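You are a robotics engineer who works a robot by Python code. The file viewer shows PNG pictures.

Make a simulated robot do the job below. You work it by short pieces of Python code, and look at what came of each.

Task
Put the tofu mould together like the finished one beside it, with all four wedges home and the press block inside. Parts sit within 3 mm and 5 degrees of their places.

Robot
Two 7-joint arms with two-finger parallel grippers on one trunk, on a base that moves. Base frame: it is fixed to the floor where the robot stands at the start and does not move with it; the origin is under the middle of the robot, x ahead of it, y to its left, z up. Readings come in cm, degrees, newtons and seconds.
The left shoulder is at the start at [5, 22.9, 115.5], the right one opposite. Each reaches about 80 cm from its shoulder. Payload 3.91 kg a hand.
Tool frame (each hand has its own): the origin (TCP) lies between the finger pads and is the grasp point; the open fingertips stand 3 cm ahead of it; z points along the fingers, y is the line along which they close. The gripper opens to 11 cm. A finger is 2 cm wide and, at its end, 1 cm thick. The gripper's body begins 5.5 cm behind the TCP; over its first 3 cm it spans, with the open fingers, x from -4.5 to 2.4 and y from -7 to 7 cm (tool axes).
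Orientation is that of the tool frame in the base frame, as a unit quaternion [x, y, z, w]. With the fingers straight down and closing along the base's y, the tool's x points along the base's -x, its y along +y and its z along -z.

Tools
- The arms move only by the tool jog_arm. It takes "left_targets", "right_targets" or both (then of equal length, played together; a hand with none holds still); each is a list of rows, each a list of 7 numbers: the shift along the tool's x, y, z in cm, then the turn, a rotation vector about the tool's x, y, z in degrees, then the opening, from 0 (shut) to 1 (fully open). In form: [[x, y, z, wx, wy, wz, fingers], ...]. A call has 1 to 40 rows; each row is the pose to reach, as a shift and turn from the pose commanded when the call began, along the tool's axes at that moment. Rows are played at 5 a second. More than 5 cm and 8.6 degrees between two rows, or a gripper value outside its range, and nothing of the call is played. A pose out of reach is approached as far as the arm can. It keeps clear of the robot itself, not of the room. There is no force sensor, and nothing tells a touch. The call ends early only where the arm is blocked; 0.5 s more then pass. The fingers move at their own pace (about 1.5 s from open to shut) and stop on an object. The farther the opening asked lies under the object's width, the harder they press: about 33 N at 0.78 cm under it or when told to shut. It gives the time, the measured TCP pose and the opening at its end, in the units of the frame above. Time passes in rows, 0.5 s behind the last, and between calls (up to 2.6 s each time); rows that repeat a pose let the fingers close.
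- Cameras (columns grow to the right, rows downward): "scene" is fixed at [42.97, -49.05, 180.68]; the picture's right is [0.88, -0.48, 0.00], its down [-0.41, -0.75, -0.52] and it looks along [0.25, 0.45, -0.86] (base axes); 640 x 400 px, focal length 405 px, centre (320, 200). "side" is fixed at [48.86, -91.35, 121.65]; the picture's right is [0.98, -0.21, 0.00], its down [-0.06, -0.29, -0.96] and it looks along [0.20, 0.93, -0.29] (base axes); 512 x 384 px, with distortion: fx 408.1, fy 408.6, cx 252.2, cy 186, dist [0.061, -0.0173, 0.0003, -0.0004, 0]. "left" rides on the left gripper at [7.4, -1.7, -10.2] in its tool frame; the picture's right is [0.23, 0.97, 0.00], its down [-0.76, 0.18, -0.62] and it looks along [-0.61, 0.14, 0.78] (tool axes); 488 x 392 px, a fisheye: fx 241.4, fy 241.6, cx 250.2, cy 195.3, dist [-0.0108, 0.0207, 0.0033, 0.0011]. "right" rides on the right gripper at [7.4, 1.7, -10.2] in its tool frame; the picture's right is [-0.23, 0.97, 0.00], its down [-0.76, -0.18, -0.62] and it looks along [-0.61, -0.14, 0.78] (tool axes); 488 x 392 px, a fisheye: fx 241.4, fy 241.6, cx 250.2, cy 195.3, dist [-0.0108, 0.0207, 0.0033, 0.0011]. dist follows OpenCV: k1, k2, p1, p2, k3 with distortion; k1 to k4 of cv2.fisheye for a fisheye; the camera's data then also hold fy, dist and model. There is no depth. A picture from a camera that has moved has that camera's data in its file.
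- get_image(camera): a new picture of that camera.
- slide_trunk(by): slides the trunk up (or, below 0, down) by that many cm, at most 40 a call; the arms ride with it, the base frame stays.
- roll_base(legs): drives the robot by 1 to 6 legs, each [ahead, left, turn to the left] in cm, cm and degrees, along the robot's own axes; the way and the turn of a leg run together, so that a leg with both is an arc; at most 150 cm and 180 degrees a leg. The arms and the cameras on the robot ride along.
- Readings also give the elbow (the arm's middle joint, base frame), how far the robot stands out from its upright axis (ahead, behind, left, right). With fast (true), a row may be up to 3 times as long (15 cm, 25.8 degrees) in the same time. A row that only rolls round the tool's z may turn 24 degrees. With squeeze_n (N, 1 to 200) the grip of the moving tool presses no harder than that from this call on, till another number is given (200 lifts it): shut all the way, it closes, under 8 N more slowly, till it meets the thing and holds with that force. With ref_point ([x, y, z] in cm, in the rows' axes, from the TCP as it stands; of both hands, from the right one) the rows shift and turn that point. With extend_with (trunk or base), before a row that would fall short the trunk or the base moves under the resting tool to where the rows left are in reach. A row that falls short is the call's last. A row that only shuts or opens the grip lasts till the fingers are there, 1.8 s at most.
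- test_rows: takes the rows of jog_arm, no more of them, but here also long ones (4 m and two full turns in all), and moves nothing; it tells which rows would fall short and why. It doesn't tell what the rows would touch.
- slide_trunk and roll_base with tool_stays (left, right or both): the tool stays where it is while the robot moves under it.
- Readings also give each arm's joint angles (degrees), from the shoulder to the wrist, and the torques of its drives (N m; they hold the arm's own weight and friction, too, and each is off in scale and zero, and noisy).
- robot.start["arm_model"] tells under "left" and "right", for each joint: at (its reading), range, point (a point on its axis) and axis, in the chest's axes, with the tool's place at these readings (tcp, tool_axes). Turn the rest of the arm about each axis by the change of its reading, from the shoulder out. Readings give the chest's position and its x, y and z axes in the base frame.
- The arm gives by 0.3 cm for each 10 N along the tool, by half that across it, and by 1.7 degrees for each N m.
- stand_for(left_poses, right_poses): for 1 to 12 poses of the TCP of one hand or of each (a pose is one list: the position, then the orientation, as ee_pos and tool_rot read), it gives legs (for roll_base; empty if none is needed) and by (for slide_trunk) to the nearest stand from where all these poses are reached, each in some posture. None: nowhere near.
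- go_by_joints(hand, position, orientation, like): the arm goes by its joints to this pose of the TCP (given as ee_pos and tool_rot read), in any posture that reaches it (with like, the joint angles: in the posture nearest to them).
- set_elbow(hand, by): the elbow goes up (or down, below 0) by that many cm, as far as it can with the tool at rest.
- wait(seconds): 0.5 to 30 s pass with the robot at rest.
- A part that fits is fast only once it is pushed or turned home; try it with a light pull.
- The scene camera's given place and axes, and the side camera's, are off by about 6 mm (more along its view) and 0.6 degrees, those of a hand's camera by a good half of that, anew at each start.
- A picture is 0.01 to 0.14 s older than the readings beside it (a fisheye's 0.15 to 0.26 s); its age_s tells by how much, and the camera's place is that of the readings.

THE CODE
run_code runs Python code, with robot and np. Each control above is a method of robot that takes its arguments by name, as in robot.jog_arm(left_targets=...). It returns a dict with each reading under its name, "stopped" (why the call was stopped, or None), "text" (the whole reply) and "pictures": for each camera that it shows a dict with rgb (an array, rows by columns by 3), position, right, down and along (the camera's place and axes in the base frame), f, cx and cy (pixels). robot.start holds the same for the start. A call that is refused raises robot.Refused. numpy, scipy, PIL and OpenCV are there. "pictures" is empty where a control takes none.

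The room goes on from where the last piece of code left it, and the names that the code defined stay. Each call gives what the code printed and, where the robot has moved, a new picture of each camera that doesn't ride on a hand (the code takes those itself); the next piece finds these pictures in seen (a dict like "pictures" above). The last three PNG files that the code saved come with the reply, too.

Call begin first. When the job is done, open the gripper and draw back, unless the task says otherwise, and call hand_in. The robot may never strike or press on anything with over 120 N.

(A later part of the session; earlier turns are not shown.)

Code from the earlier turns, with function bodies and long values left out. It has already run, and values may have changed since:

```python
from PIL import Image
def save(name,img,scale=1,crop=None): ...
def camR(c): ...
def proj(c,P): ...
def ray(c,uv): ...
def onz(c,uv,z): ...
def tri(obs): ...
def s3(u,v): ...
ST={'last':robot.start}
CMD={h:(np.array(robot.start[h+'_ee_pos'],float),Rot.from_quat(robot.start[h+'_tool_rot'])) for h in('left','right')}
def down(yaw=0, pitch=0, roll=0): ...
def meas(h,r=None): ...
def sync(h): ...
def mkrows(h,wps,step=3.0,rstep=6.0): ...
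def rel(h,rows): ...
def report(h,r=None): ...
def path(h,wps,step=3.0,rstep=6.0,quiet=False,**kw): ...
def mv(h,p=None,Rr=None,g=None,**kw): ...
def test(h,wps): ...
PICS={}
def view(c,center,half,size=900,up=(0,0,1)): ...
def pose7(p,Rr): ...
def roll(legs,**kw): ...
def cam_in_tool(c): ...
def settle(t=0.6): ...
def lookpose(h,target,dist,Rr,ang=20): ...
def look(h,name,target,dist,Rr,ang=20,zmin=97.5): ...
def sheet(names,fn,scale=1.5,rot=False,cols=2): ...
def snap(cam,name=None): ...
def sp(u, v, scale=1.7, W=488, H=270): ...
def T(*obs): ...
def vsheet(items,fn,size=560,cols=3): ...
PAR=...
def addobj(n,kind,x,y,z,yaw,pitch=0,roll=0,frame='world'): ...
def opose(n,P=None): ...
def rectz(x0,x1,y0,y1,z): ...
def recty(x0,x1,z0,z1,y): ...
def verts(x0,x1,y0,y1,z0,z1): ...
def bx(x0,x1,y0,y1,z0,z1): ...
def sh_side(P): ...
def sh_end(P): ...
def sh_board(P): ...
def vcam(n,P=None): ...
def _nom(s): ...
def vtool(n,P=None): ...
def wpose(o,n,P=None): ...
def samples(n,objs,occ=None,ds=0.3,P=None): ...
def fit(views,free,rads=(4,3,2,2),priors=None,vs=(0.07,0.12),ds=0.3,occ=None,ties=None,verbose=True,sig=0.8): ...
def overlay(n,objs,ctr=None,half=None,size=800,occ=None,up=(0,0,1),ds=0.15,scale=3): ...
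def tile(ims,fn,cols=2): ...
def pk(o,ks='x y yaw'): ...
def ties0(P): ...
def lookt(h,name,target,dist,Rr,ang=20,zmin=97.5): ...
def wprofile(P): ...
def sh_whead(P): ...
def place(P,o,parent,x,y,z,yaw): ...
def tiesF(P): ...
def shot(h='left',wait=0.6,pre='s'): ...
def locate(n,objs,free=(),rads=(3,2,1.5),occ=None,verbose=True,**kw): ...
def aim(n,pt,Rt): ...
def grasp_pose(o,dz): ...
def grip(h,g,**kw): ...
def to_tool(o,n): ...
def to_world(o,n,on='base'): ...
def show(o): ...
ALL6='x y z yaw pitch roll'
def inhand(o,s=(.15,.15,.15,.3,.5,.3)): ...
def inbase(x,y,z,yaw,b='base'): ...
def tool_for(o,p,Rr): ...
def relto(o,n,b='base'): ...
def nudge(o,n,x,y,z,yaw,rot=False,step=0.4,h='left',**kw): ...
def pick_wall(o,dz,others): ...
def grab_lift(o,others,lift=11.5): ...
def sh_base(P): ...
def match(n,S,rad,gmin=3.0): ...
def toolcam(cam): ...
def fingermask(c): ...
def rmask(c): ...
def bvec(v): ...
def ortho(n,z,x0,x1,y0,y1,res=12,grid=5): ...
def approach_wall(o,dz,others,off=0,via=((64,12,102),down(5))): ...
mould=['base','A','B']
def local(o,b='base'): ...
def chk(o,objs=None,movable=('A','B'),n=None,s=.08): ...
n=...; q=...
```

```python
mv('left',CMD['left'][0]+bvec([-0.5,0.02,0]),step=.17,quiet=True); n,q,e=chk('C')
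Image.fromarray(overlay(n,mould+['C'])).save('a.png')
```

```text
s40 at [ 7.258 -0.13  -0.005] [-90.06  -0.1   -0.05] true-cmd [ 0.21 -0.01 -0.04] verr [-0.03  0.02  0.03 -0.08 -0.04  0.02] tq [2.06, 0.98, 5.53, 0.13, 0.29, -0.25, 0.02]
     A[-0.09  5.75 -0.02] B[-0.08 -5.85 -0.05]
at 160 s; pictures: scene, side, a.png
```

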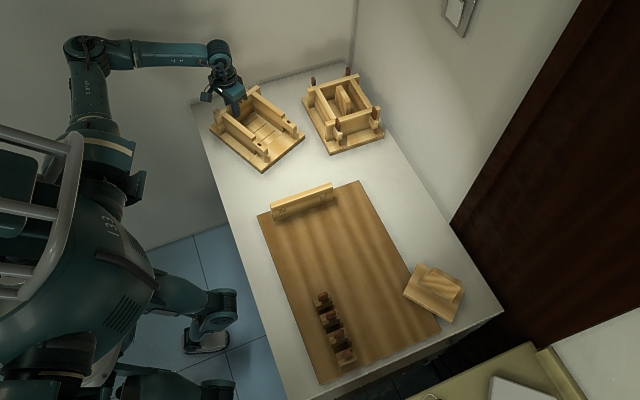

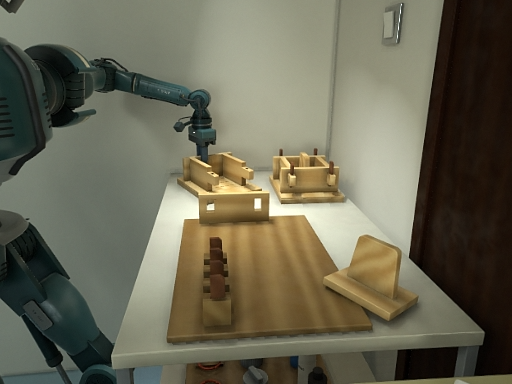

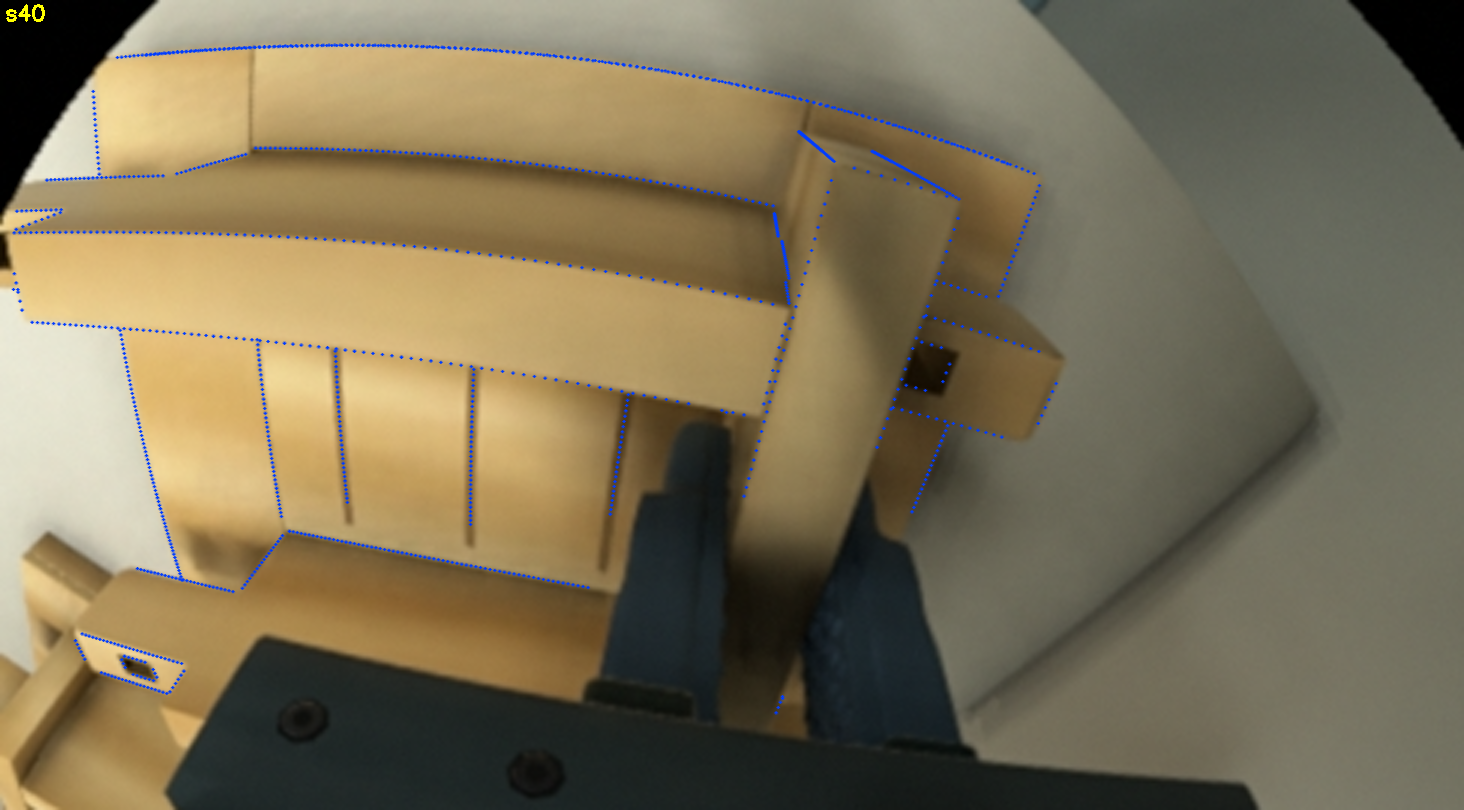

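```python
to_world('C',n); PAR['C.pitch']=PAR['C.roll']=0; PAR['C.z']=PAR['base.z']
mv('left',CMD['left'][0]+bvec([0.08,0,0]),quiet=True)
grip('left',0.36)
mv('left',CMD['left'][0]+[0,0,7],step=1.5)
mv('left',inbase(4,3,19,0)[0],down(18.4)); m1=shot()
mould=['base','A','B','C']
locate(m1,mould,free=pk('A')+pk('B')+pk('C','x y z yaw')); print([local(o) for o in 'ABC'])
Image.fromarray(overlay(m1,mould)).save('a.png')
n=approach_wall('D',6.5,['board'],off=-2,via=((62,15,103),down(5)))
n2=grab_lift('D',['board'])
Image.fromarray(overlay(n2,['D','board'])).save('b.png')
```

```text
left t 161.2 pos [60.84 38.46 90.51] err [ 0.007 -0.015 -0.021] roterr [ 0.05  0.04 -0.21] open 3.96 J [81.6, 109.6, -94.9, 99.1, -89.5, 76.8, -147.7] elb [32.23, 43.46, 116.29] stopped None
left t 162.7 pos [60.53 38.7  97.61] err [-0.303  0.225  0.079] roterr [ 0.03  0.15 -0.21] open 3.96 J [86.4, 111.4, -86.0, 100.4, -88.9, 90.3, -147.9] elb [30.78, 43.58, 116.25] stopped None
left t 163.7 pos [ 60.56  35.26 103.08] err [-0.234  0.049  0.145] roterr [ 0.17 -0.32  0.02] open 3.96 J [87.1, 108.8, -76.2, 104.1, -86.7, 100.3, -141.3] elb [32.28, 43.56, 116.45] stopped None
n 631 med|e| 0.158
A.x=59.476(0.021)  A.y=30.499(0.031)  A.yaw=108.426(0.127)  B.x=70.459(0.031)  B.y=34.168(0.038)  B.yaw=108.186(0.211)  C.x=63.277(0.153)  C.y=39.678(0.110)  C.z=83.120(0.237)  C.yaw=18.472(0.196)
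s41 true tcp [ 60.674  35.224 103.065] minus cmd [-0.12   0.013  0.13 ] [ 0.29 -0.16  0.08]
[array([-0.05,  5.74, -0.58, -0.04,  0.  ,  0.  ]), array([-0.05, -5.84, -0.56, -0.28,  0.  ,  0.  ]), array([  7.45,  -0.77,  -0.81, -89.99,   0.  ,   0.  ])]
left t 167.5 pos [62.76  1.78 95.44] err [-0.141  0.102 -0.074] roterr [ 0.23 -0.01  0.21] open 4.65 J [80.9, 61.8, -81.5, 112.2, -93.8, 92.2, -111.5] elb [53.0, 30.21, 113.46] stopped None
n 251 med|e| 0.123

s42 true tcp [62.829  1.934 94.022] minus cmd [-0.071  0.256 -0.092] [ 0.12 -0.03  0.25]
left t 169.9 pos [62.94  1.48 89.48] err [-0.032  0.058 -0.126] roterr [ 0.35 -0.04 -0.12] open 4.65 J [74.6, 60.3, -84.4, 110.1, -99.9, 85.4, -112.2] elb [52.9, 29.6, 111.39] stopped None
n 149 med|e| 0.169

s43 true tcp [62.98   1.479 89.607] minus cmd [0.007 0.057 0.   ] [ 0.32 -0.05  0.01]
to goal [ 0.079 -0.199  0.092] [ 0.201 -0.02  -0.234]
left t 171.0 pos [62.81  1.56 89.51] err [-0.115  0.018 -0.041] roterr [ 0.35 -0.04 -0.12] open 4.65 J [74.5, 60.6, -84.5, 110.3, -100.0, 85.2, -112.3] elb [52.84, 29.57, 111.44] stopped None
n 186 med|e| 0.188

s44 true tcp [62.844  1.64  89.509] minus cmd [-0.081  0.098 -0.042] [ 0.27 -0.03 -0.01]
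to goal [-0.056 -0.038 -0.005] [ 0.151  0.    -0.252]
left t 172.6 pos [62.8   1.56 89.5 ] err [-0.125  0.018 -0.051] roterr [ 0.35 -0.04 -0.12] open 1.53 J [74.5, 60.6, -84.5, 110.3, -100.0, 85.2, -112.3] elb [52.84, 29.57, 111.44] stopped None
n 36 med|e| 0.19

s45 true tcp [62.893  1.594 89.508] minus cmd [-0.032  0.052 -0.043] [ 0.28 -0.02 -0.15]
D tool [ -2.001   0.081   6.493 179.6     0.028 179.841]
left t 175.2 pos [ 62.72   1.78 101.02] err [-0.205  0.238 -0.031] roterr [ 0.35 -0.04 -0.12] open 1.52 J [85.4, 61.0, -76.3, 111.7, -88.5, 100.0, -111.5] elb [53.33, 29.71, 114.76] stopped None
n 376 med|e| 0.13
D.x=-2.063(0.016)  D.y=0.043(0.015)  D.z=6.506(0.036)  D.yaw=179.830(0.136)  D.pitch=0.017(0.126)  D.roll=179.849(0.085)
at 176 s; pictures: scene, side, a.png, b.png
```

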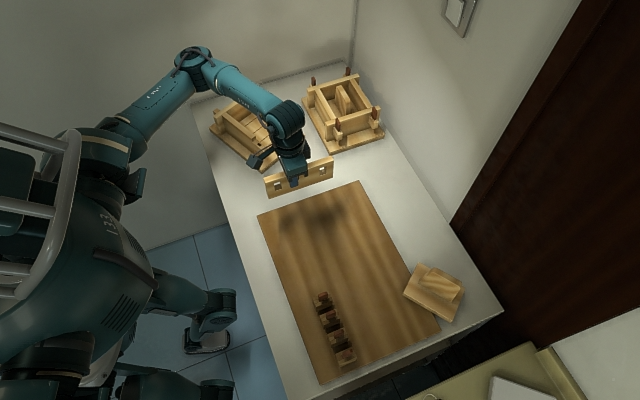

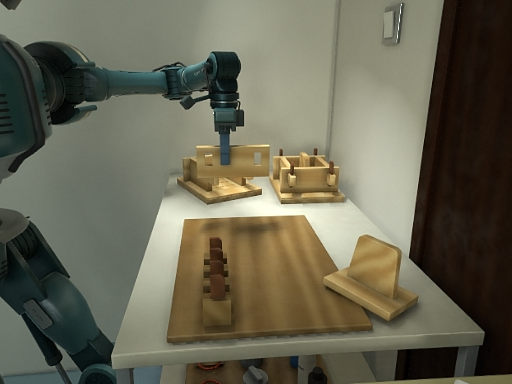

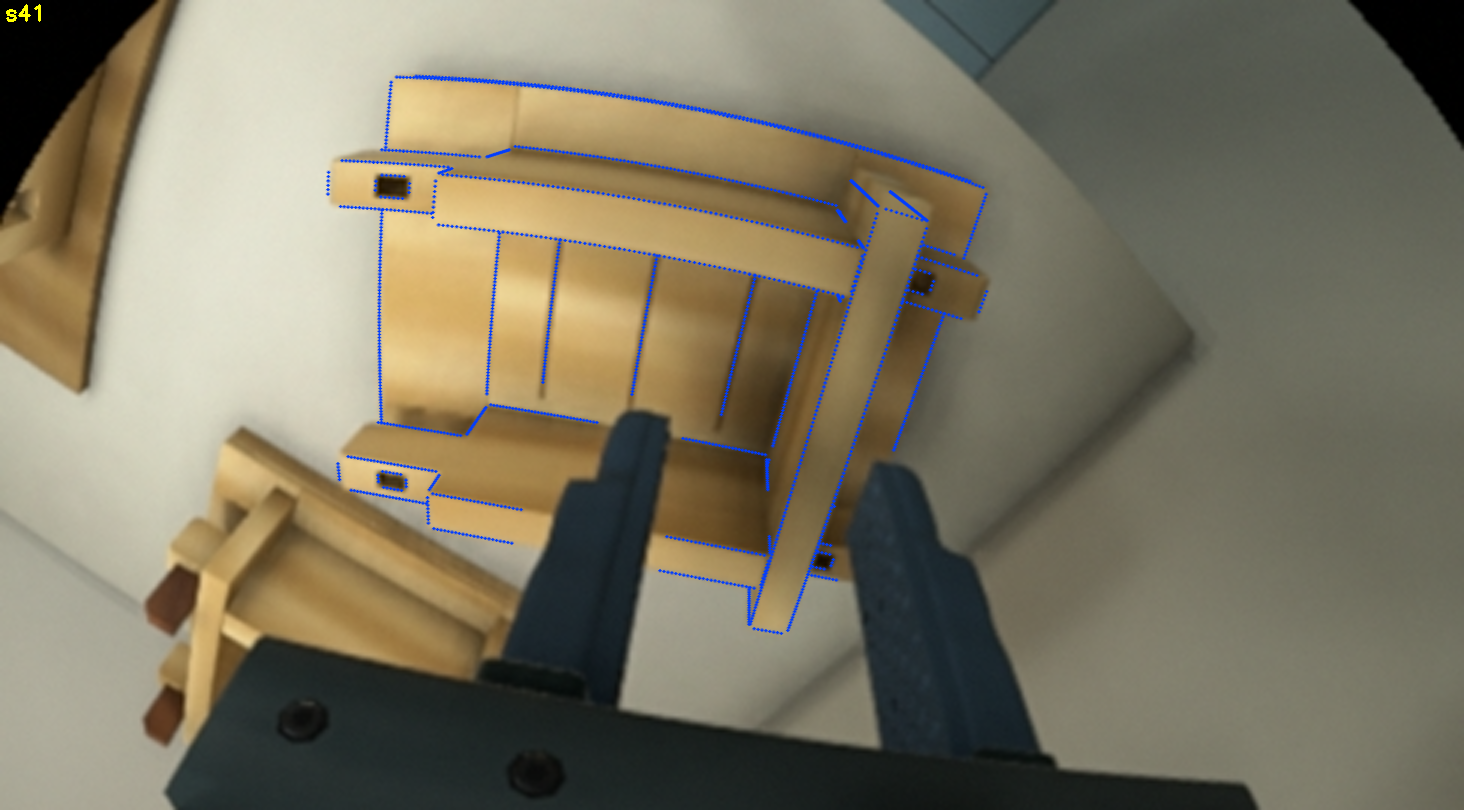

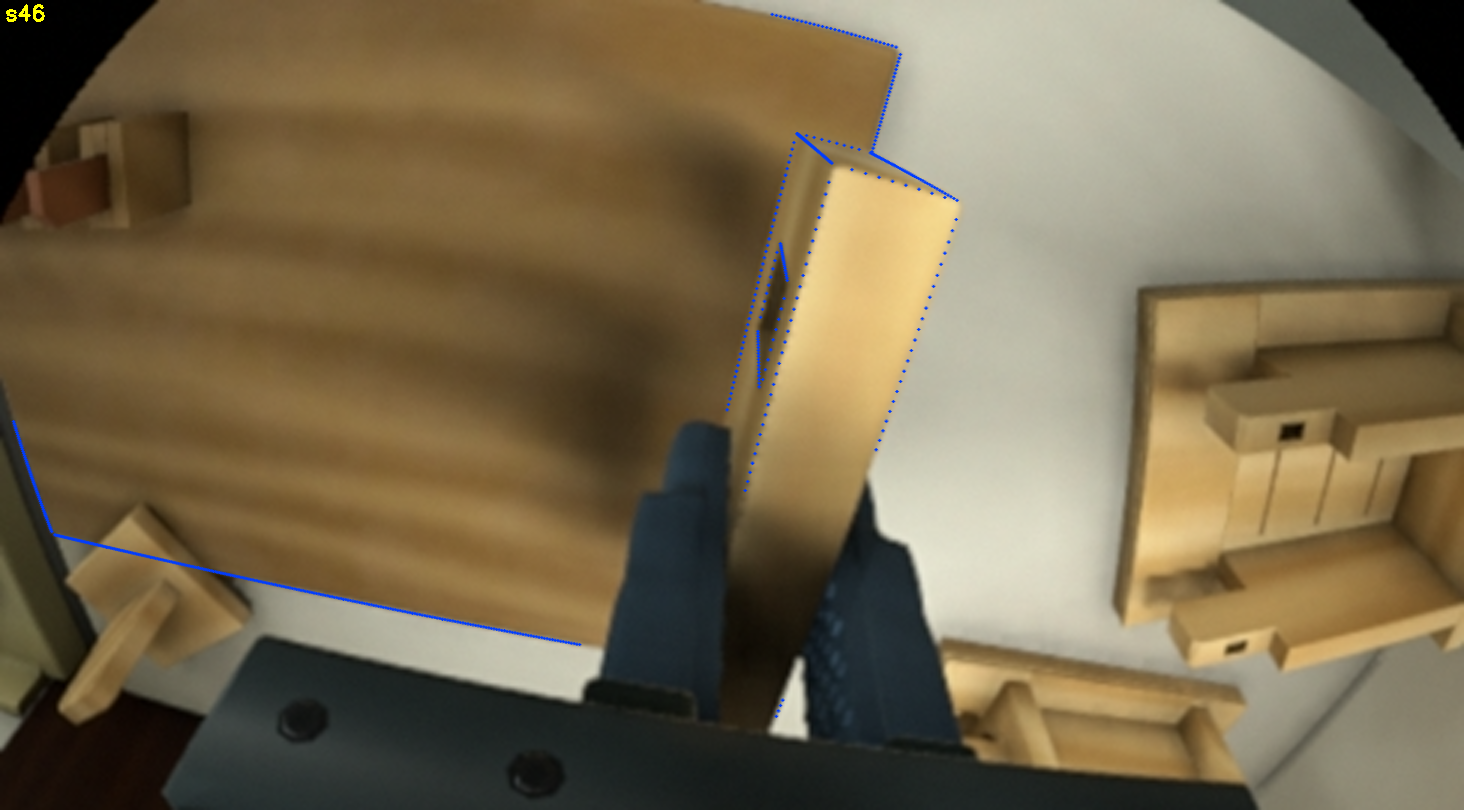

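```python
place(PAR,'C','base',7.23,-0.08,0,-90)
locate(m1,mould,free=pk('A')+pk('B')+pk('C'),priors={k:(PAR[k],.1) for k in pk('C')+pk('A')+pk('B')}); print([local(o) for o in 'ABC'])
tp,tR=tool_for('D',*inbase(-12.8,-0.04,0.5,-90)); print(tp)
path('left',[(tp+[0,0,10],tR)],step=2,rstep=5)
mv('left',tp+[0,0,7.5],tR,step=1)
n,q,e=chk('D')
nudge('D',n,-12.7,-0.04,0.6,-90,rot=True,step=1)
n,q,e=chk('D')
Image.fromarray(overlay(n,mould+['D'])).save('a.png')
```

```text
n 638 med|e| 0.17
A.x=59.478(0.021)  A.y=30.493(0.029)  A.yaw=108.417(0.074)  B.x=70.466(0.028)  B.y=34.159(0.034)  B.yaw=108.185(0.089)  C.x=62.682(0.069)  C.y=39.255(0.032)  C.yaw=18.478(0.087)
s41 true tcp [ 60.673  35.226 103.071] minus cmd [-0.121  0.015  0.137] [ 0.28 -0.16  0.07]
[array([-0.06,  5.74, -0.58, -0.05,  0.  ,  0.  ]), array([-0.06, -5.84, -0.56, -0.28,  0.  ,  0.  ]), array([  7.24,  -0.07,   0.  , -89.99,   0.  ,   0.  ])]
[67.06  19.535 90.941]
left t 178.2 pos [ 67.03  19.65 100.88] err [-0.03   0.115 -0.061] roterr [0.07 0.09 0.01] open 1.52 J [81.3, 84.6, -73.3, 104.0, -88.8, 98.2, -117.8] elb [44.34, 38.7, 115.75] stopped None
left t 179.2 pos [66.97 19.66 98.41] err [-0.09   0.125 -0.031] roterr [ 0.09 -0.03 -0.12] open 1.52 J [78.5, 85.1, -74.8, 104.4, -90.0, 94.1, -118.1] elb [43.95, 38.79, 115.3] stopped None
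s47 at [-12.646  -0.071   7.923] [-90.11   0.02  -0.  ] true-cmd [ 0.16 -0.03 -0.08] verr [-0.   -0.04  0.07  0.01 -0.07 -0.02] tq [6.31, 2.29, 5.31, -0.37, -0.04, -0.11, -0.03]
     A[-0.02  5.76 -0.07] B[-0.07 -5.82 -0.26]
left t 181.8 pos [66.97 19.53 91.15] err [-0.078  0.06   0.033] roterr [ 0.08 -0.01 -0.23] open 1.52 J [70.5, 84.3, -79.4, 103.7, -94.0, 82.1, -117.8] elb [44.11, 38.55, 114.41] stopped None
s48 at [-12.724   0.017   0.614] [-90.12   0.09  -0.04] true-cmd [ 0.14  0.01 -0.06] verr [-0.02  0.05 -0.03 -0.07 -0.02 -0.05] tq [7.74, 4.11, 5.12, -0.36, 0.0, 0.0, 0.01]
     A[ 0.02  5.75 -0.05] B[-0.09 -5.84 -0.27]
at 182 s; pictures: scene, side, a.png
```

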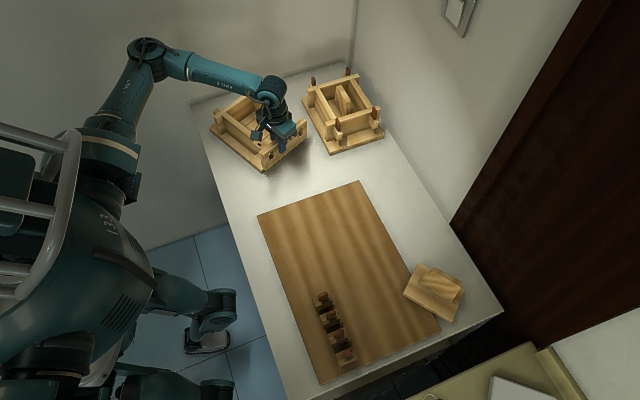

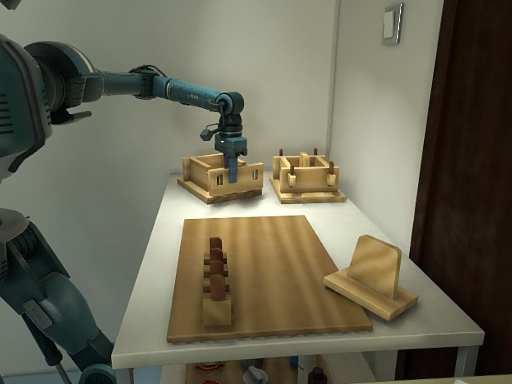

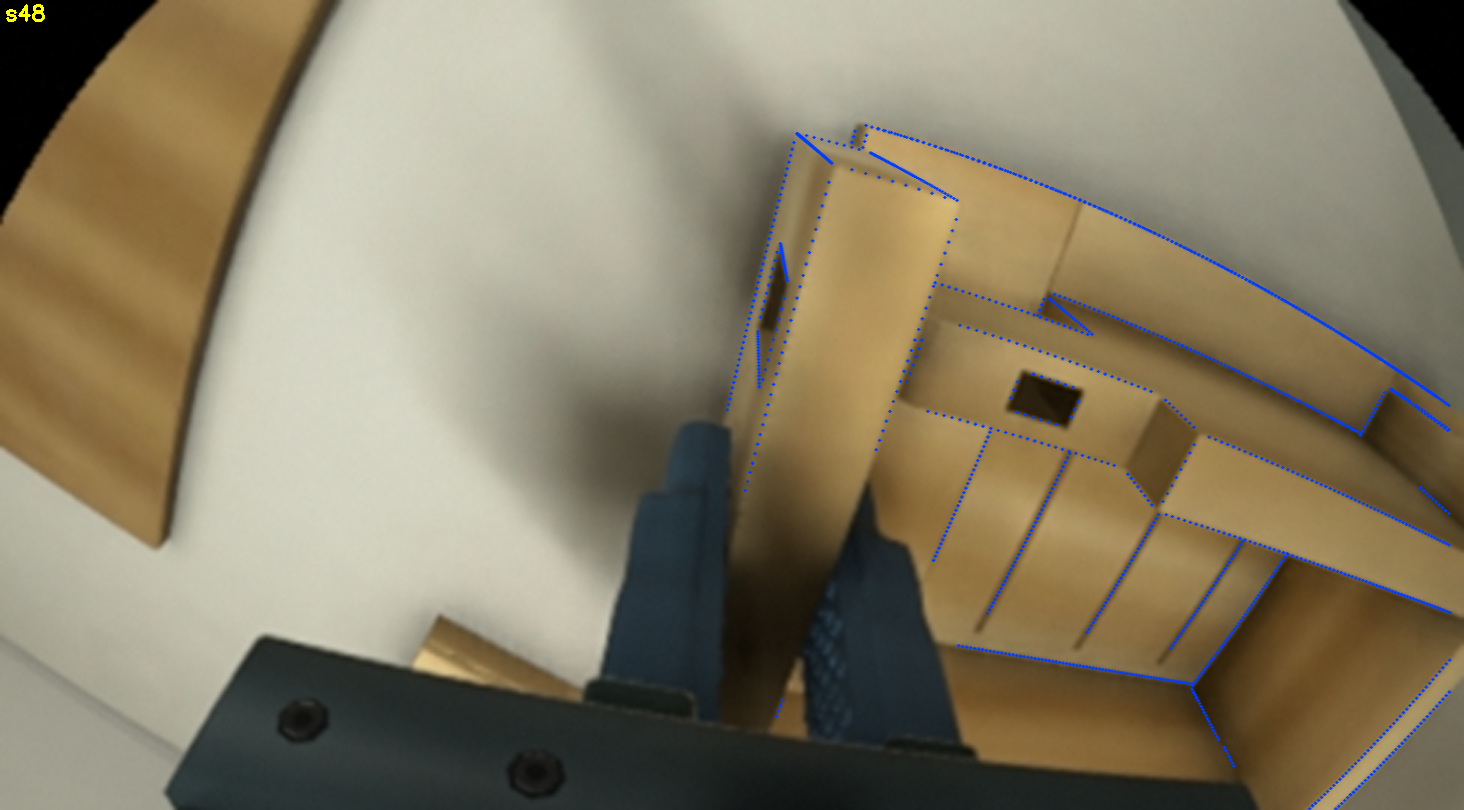

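```python
mv('left',CMD['left'][0]+bvec([0.35,(-0.015-q[1])*.5,0.2-q[2]]),step=.2,quiet=True); n,q,e=chk('D')
mv('left',CMD['left'][0]+bvec([-12.1-q[0],(-0.015-q[1])*.5,0.02-q[2]]),step=.15,quiet=True); n,q,e=chk('D')
if abs(q[1]+.015)<.1 and abs(q[2])<.1:
    mv('left',CMD['left'][0]+bvec([0.35,(-0.015-q[1])*.4,(0.02-q[2])*.4]),step=.15,quiet=True); n,q,e=chk('D')
    mv('left',CMD['left'][0]+bvec([0.35,(-0.015-q[1])*.4,(0.02-q[2])*.4]),step=.15,quiet=True); n,q,e=chk('D')
Image.fromarray(overlay(n,mould+['D'])).save('a.png')
```

```text
s49 at [-12.353  -0.006   0.177] [-90.1    0.1    0.04] true-cmd [ 0.15  0.01 -0.08] verr [-0.01  0.14 -0.01 -0.02 -0.02 -0.05] tq [7.24, 3.84, 5.24, -0.11, -0.04, -0.05, 0.06]
     A[ 0.01  5.75 -0.06] B[-0.09 -5.84 -0.27]
s50 at [-12.152  -0.021   0.095] [-90.1    0.06  -0.1 ] true-cmd [ 0.12 -0.   -0.01] verr [-0.03 -0.01 -0.02 -0.08  0.02 -0.09] tq [7.24, 3.91, 5.36, 0.13, 0.05, -0.02, 0.03]
     A[ 0.03  5.75 -0.02] B[-0.09 -5.85 -0.27]
s51 at [-11.786   0.023   0.001] [-90.06   0.1   -0.11] true-cmd [ 0.13  0.04 -0.07] verr [-0.07  0.12 -0.04 -0.04  0.    0.01] tq [6.7, 3.72, 5.19, 0.03, -0.07, 0.02, 0.04]
     A[ 0.06  5.77 -0.13] B[-0.09 -5.85 -0.27]
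s52 at [-11.289  -0.044  -0.05 ] [-90.05   0.11   0.04] true-cmd [ 0.26 -0.02 -0.13] verr [-0.01  0.16 -0.09  0.   -0.07 -0.07] tq [7.03, 3.74, 5.36, 0.23, 0.04, -0.12, 0.01]
     A[0.16 5.74 0.05] B[-0.08 -5.83 -0.26]
at 188 s; pictures: scene, side, a.png
```

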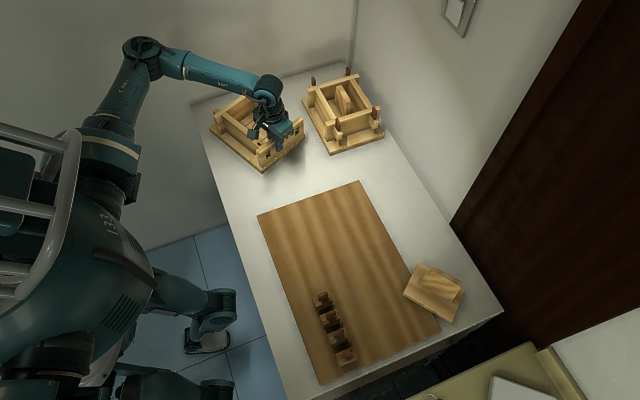

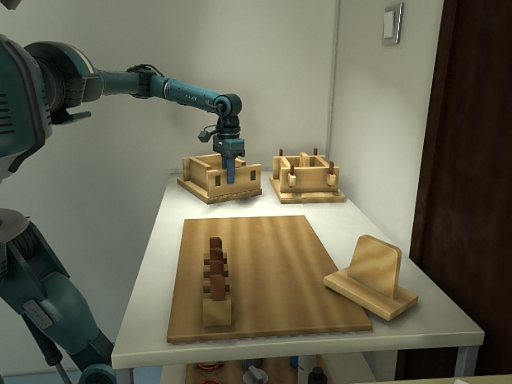

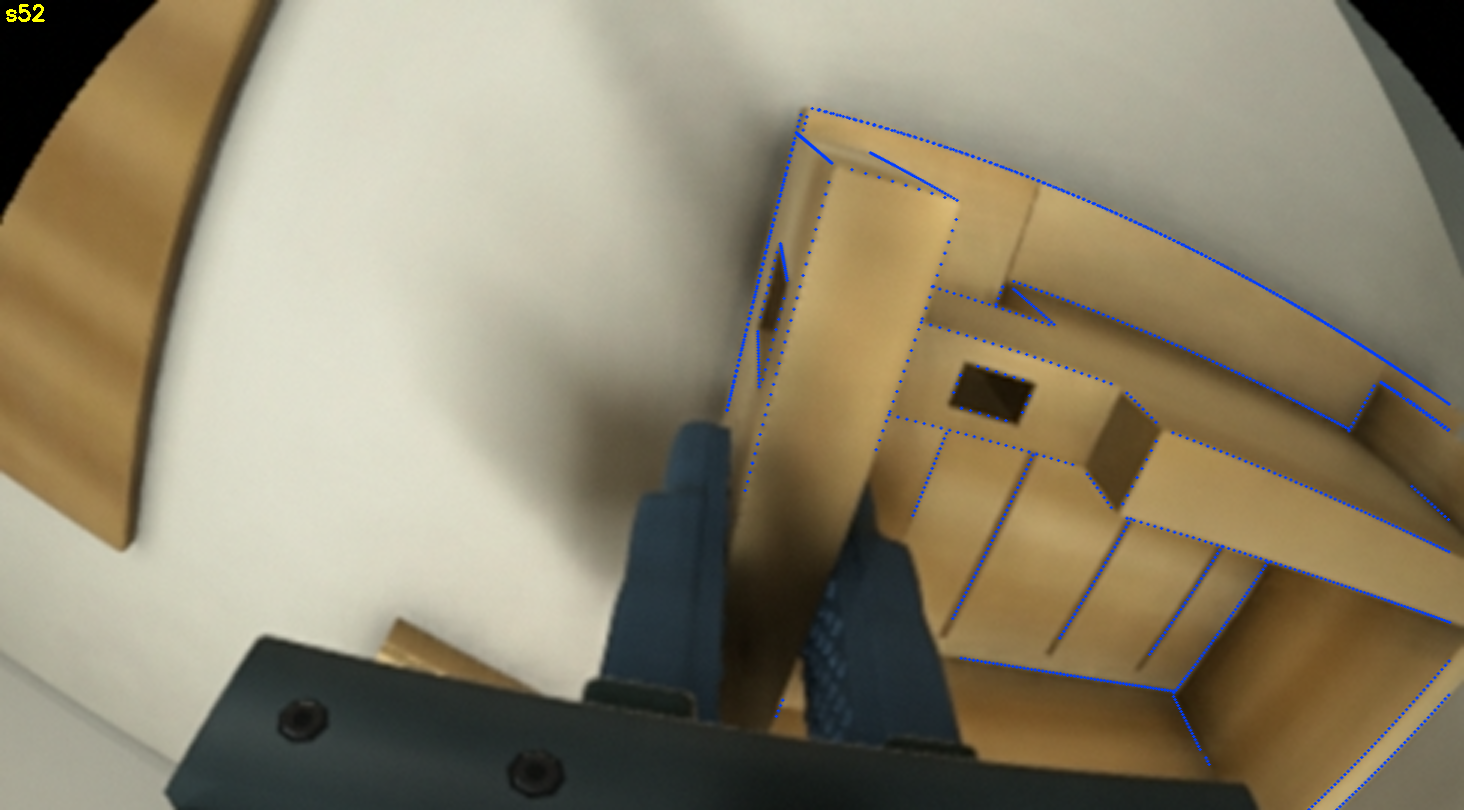

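```python
for tx in(-10.7,-9.6,-8.5,-7.6):
    mv('left',CMD['left'][0]+bvec([tx-q[0],(-0.03-q[1])*.4,(0.02-q[2])*.4]),step=.3,quiet=True); n,q,e=chk('D',movable=('A','B','C'))
    if abs(q[0]-tx)>.25: print('lagging'); break
Image.fromarray(overlay(n,mould+['D'])).save('a.png')
```

```text
s53 at [-10.84    0.067   0.058] [-90.09   0.08   0.04] true-cmd [ 0.13  0.09 -0.05] verr [-0.    0.02 -0.05 -0.04 -0.02  0.05] tq [6.82, 3.93, 5.6, -0.27, -0.07, -0.03, 0.03]
     A[ 0.25  5.76 -0.15] B[-0.07 -5.82 -0.25] C[  7.39  -0.08 -90.  ]
s54 at [-9.711 -0.038  0.056] [-90.05   0.12  -0.1 ] true-cmd [ 0.03  0.02 -0.04] verr [ 0.02 -0.13 -0.11 -0.1  -0.03  0.03] tq [6.47, 4.3, 5.44, -0.11, 0.0, -0.1, 0.03]
     A[0.29 5.71 0.09] B[-0.07 -5.82 -0.26] C[  7.4   -0.16 -90.  ]
s55 at [-8.455 -0.067 -0.03 ] [-90.04   0.12   0.09] true-cmd [ 0.05 -0.01 -0.11] verr [-0.02  0.07  0.07  0.04 -0.01  0.09] tq [6.29, 4.18, 5.38, -0.25, -0.03, -0.01, 0.05]
     A[0.2  5.73 0.  ] B[-0.06 -5.81 -0.25] C[  7.4   -0.17 -90.01]
s56 at [-7.599 -0.046  0.014] [-90.02   0.14   0.01] true-cmd [ 0.06 -0.01 -0.08] verr [ 0.03 -0.01 -0.04 -0.02 -0.01 -0.02] tq [5.98, 4.89, 5.27, -0.09, -0.06, -0.08, 0.05]
     A[0.22 5.72 0.01] B[-0.06 -5.81 -0.25] C[  7.42  -0.16 -90.03]
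at 195 s; pictures: scene, side, a.png
```

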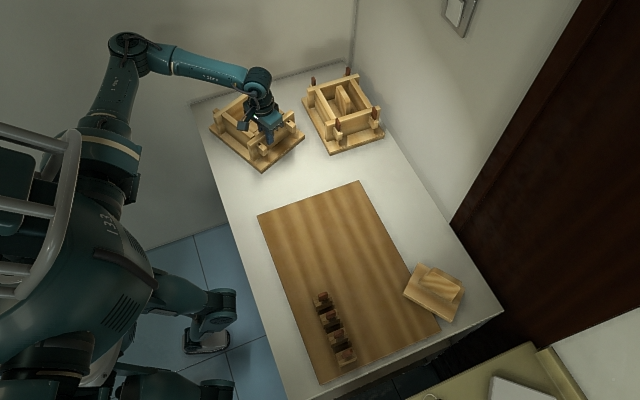

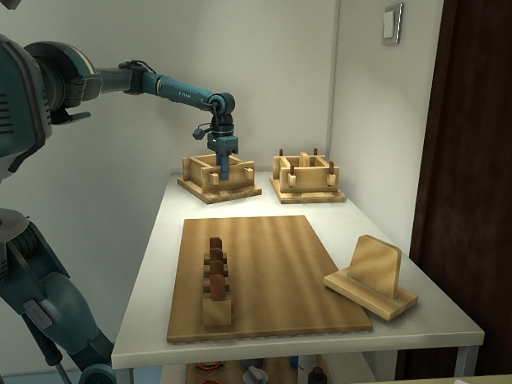

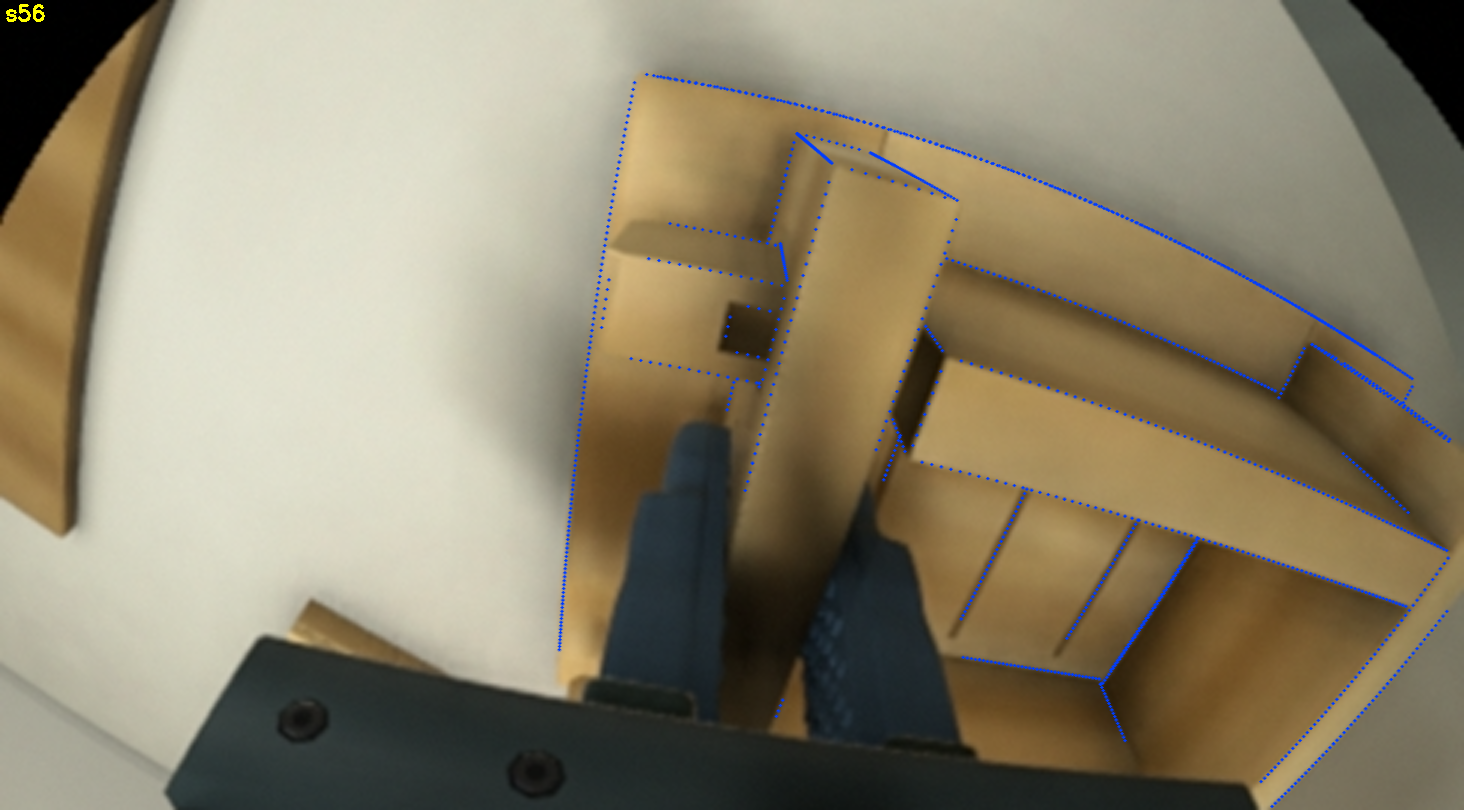

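```python
mv('left',CMD['left'][0]+bvec([0.42,0.01,0]),step=.15,quiet=True); n,q,e=chk('D',movable=('A','B','C'))
mv('left',CMD['left'][0]+bvec([0.12,0.0,0]),step=.15,quiet=True); n,q,e=chk('D',movable=('A','B','C'))
Image.fromarray(overlay(n,mould+['D'])).save('a.png')
```

```text
s57 at [-7.225  0.029  0.023] [-90.03   0.13  -0.14] true-cmd [ 0.03  0.06 -0.07] verr [ 0.01  0.06 -0.06  0.01 -0.    0.09] tq [5.44, 5.57, 5.2, -0.17, -0.16, 0.16, 0.02]
     A[ 0.15  5.75 -0.16] B[-0.06 -5.81 -0.25] C[  7.42  -0.16 -90.08]
s58 at [-7.211 -0.003  0.047] [-90.06   0.13  -0.24] true-cmd [-0.06  0.03 -0.05] verr [-0.01 -0.08 -0.05 -0.04 -0.    0.13] tq [5.18, 5.63, 5.37, -0.44, -0.19, 0.34, 0.09]
     A[ 0.17  5.72 -0.04] B[-0.06 -5.81 -0.25] C[  7.42  -0.18 -90.12]
at 198 s; pictures: scene, side, a.png
```

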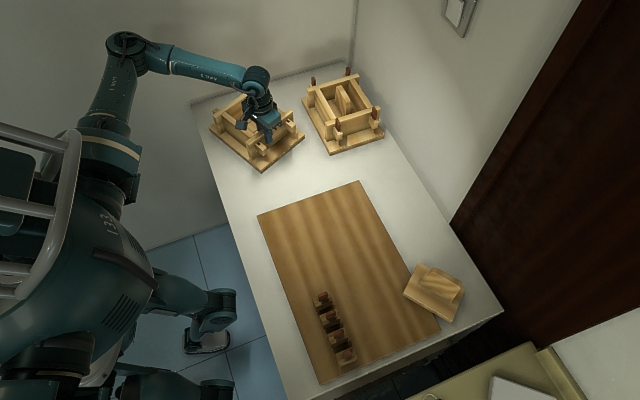

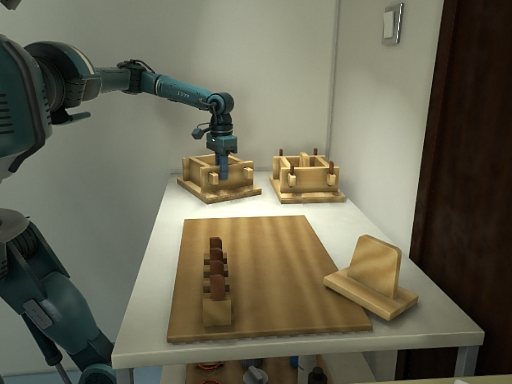

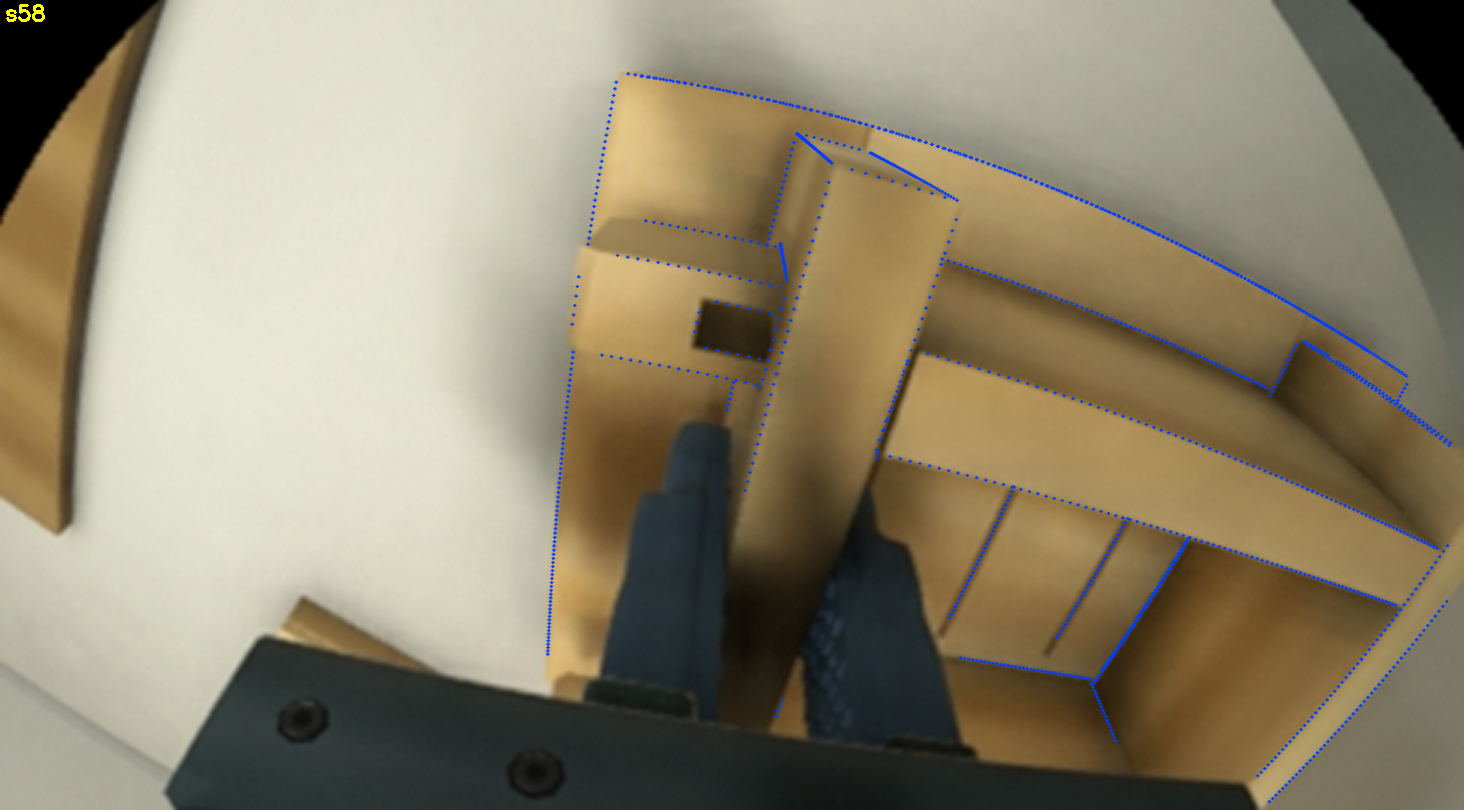

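```python
to_world('D',n); PAR['D.pitch']=PAR['D.roll']=0; PAR['D.z']=PAR['base.z']
mv('left',CMD['left'][0]+bvec([-0.1,0,0]),quiet=True)
grip('left',0.36)
mv('left',CMD['left'][0]+[0,0,8],step=1.5)
mould=['base','A','B','C','D']
mv('left',inbase(-7,1,17,0)[0],down(18.4),1.0); m1=shot()
mv('left',inbase(9,1,17,0)[0],down(18.4)); m2=shot()
mv('left',inbase(2,0,18,0)[0],down(63)); m3=shot()
mv('left',inbase(-5,0,19,0)[0],down(108.4)); m4=shot()
ms=(m1,m2,m3,m4)
fr=sum([pk(o,ALL6) for o in 'ABCD'],[])+pk('base')
fit({m:mould for m in ms},fr,rads=(3,2,1.5),priors={k:(PAR[k],.15 if k[-2]=='.' else .6) for k in fr}); [print(o,local(o)) for o in 'ABCD']
tile([overlay(m,mould,scale=1.8) for m in ms],'a.png')
tile([view(vcam(m),inbase(x,y,7,0)[0],3.5,420,up=bvec([0,-1,0]))['rgb'] for m in (m1,m2) for x,y in ([(-7.5,5.8),(-7.5,-5.8)] if m==m1 else [(7.5,5.8),(7.5,-5.8)])],'b.png',4)
```

```text
left t 198.8 pos [65.08 24.95 90.52] err [-0.218  0.12  -0.022] roterr [-0.05  0.08  0.24] open 3.98 J [67.8, 92.8, -80.1, 104.7, -92.0, 78.0, -124.6] elb [40.67, 40.85, 115.84] stopped None
left t 200.4 pos [65.18 24.78 98.44] err [-0.118 -0.05  -0.102] roterr [-0.16  0.07  0.24] open 3.98 J [73.2, 93.9, -70.9, 105.7, -88.2, 92.0, -124.7] elb [40.03, 40.94, 116.43] stopped None
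left t 201.5 pos [ 65.96  25.45 100.75] err [-0.215  0.039 -0.185] roterr [-0.02  0.11 -0.21] open 10.96 J [74.7, 92.9, -68.1, 103.0, -87.6, 96.4, -126.9] elb [40.22, 40.77, 116.22] stopped None
left t 203.8 pos [ 60.9   40.63 101.21] err [-0.207  0.043  0.275] roterr [-0.13  0.09 -0.21] open 10.96 J [74.2, 111.6, -72.6, 95.0, -83.8, 92.2, -152.9] elb [31.01, 43.38, 118.66] stopped None
left t 206.3 pos [ 64.08  34.31 101.96] err [-0.193  0.045  0.025] roterr [0.14 0.22 0.09] open 10.96 J [73.2, 102.8, -67.4, 97.4, -85.5, 96.0, -96.9] elb [35.81, 42.48, 118.15] stopped None
left t 208.9 pos [ 66.55  27.69 102.98] err [0.06  0.065 0.045] roterr [ 0.11  0.35 -0.01] open 10.96 J [71.9, 93.5, -61.7, 99.2, -87.1, 100.2, -40.8] elb [40.08, 40.99, 116.54] stopped None
n 2849 med|e| 0.167
A.x=59.366(0.052)  A.y=30.684(0.048)  A.z=83.294(0.039)  A.yaw=108.232(0.081)  A.pitch=0.342(0.232)  A.roll=-0.063(0.287)  B.x=70.435(0.056)  B.y=34.296(0.047)  B.z=83.285(0.041)  B.yaw=108.086(0.137)  B.pitch=0.131(0.238)  B.roll=0.092(0.314)  C.x=62.680(0.046)  C.y=39.443(0.062)  C.z=83.878(0.029)  C.yaw=18.118(0.122)  C.pitch=-0.080(0.195)  C.roll=-0.289(0.420)  D.x=67.158(0.044)  D.y=25.582(0.055)  D.z=83.835(0.027)  D.yaw=18.324(0.094)  D.pitch=-0.243(0.201)  D.roll=0.394(0.348)  base.x=64.843(0.039)  base.y=32.427(0.039)  base.yaw=108.248(0.082)
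A [ 0.06  5.75 -0.64 -0.02  0.34 -0.06]
B [ 0.02 -5.9  -0.65 -0.16  0.13  0.09]
C [  7.34  -0.14  -0.06 -90.13  -0.08  -0.29]
D [ -7.23  -0.05  -0.1  -89.92  -0.24   0.39]
at 209 s; pictures: scene, side, a.png, b.png
```

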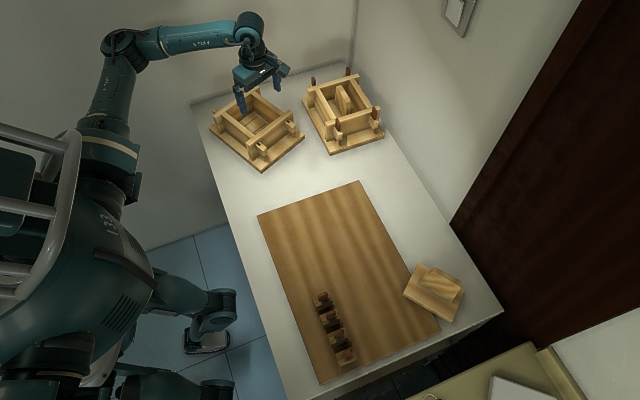

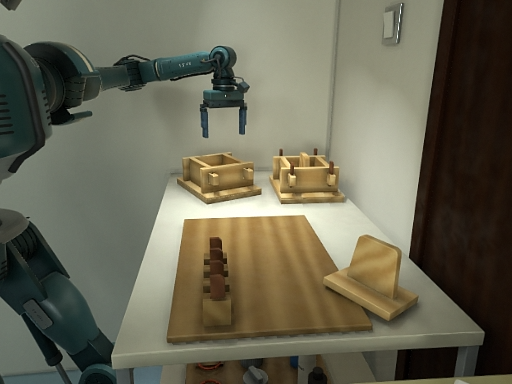

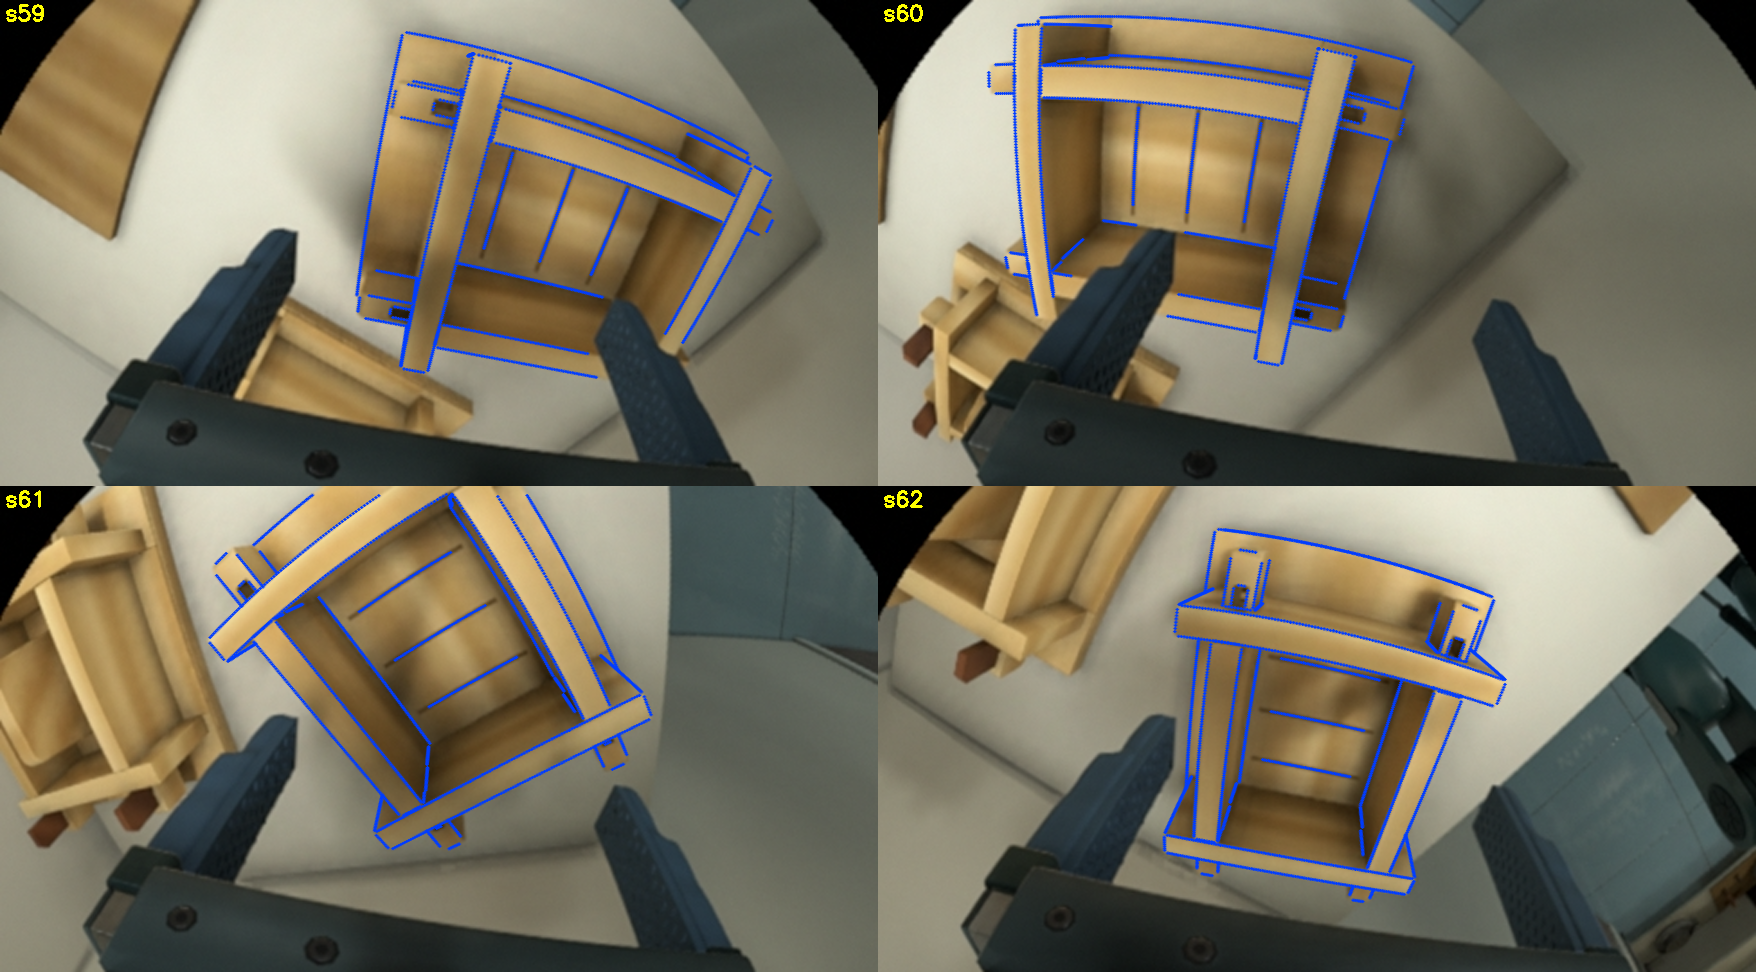

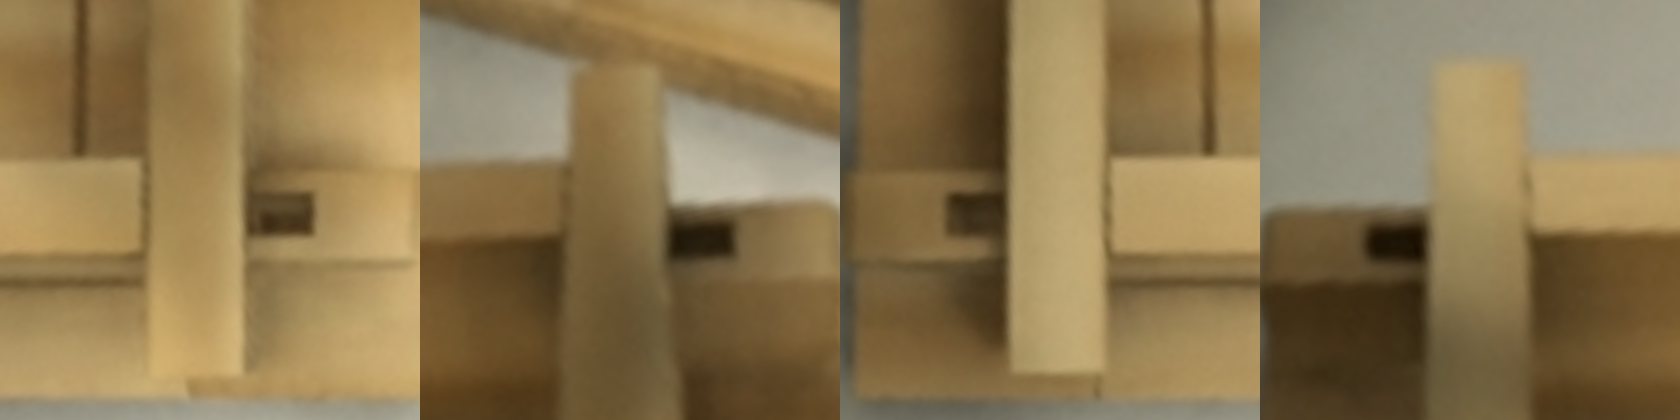

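```python
for o in 'ABCD': PAR[o+'.pitch']=PAR[o+'.roll']=0
fr=sum([pk(o,'x y z yaw') for o in 'ABCD'],[])
fit({m:mould for m in ms},fr,rads=(2,1.5),priors={k:(PAR[k],.15 if k[-2]=='.' else .6) for k in fr},verbose=False); [print(o,local(o)) for o in 'ABCD']
mv('left',(62,-5,103),down(84))
lookt('left','W3',(57,-29,87),22,down(84),zmin=96)
lookt('left','W4',(57,-29,87),22,down(174),zmin=96)
lookt('left','W5',(57,-25,87),20,down(130),zmin=96)
sheet(['W3','W4','W5'],'a.png',1.7)
```

```text
A [ 0.08  5.75 -0.65 -0.05  0.    0.  ]
B [ 0.04 -5.91 -0.66 -0.11  0.    0.  ]
C [  7.38  -0.14  -0.07 -90.11   0.     0.  ]
D [ -7.28  -0.04  -0.11 -89.94   0.     0.  ]
left t 212.1 pos [ 61.83  -5.07 103.04] err [-0.17 -0.07  0.04] roterr [ 0.01  0.16 -0.  ] open 10.96 J [83.9, 48.0, -71.3, 106.8, -89.7, 104.8, -13.2] elb [56.37, 23.37, 114.27] stopped None
left t 214.3 pos [ 56.71 -28.75  97.5 ] err [-0.274  0.217 -0.023] roterr [0.01 0.16 0.09] open 10.96 J [83.2, 5.6, -79.4, 73.8, -99.1, 97.6, -4.5] elb [55.63, 0.95, 112.93] stopped None
left t 218.2 pos [ 56.84 -28.97  97.38] err [-0.127  0.046 -0.143] roterr [0.01 0.23 0.27] open 10.96 J [80.9, 4.8, -76.0, 73.3, -102.4, 99.8, 85.0] elb [55.37, 0.69, 111.73] stopped None
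Traceback (most recent call last):
  File "code50", line 8, in <module>
    lookt('left','W5',(57,-25,87),20,down(130),zmin=96)
    ~~~~~^^^^^^^^^^^^^^^^^^^^^^^^^^^^^^^^^^^^^^^^^^^^^^
  File "code16", line 5, in lookt
    return look(h,name,target,dist,Rr,ang,zmin)
  File "code9", line 15, in look
    assert min(tips)>=zmin-3,(p,tips)
           ^^^^^^^^^^^^^^^^^
AssertionError: (array([ 56.418, -24.578,  95.644]), [np.float64(92.64385241571816), np.float64(92.64385241571816)])
at 219 s; pictures: scene, side
```

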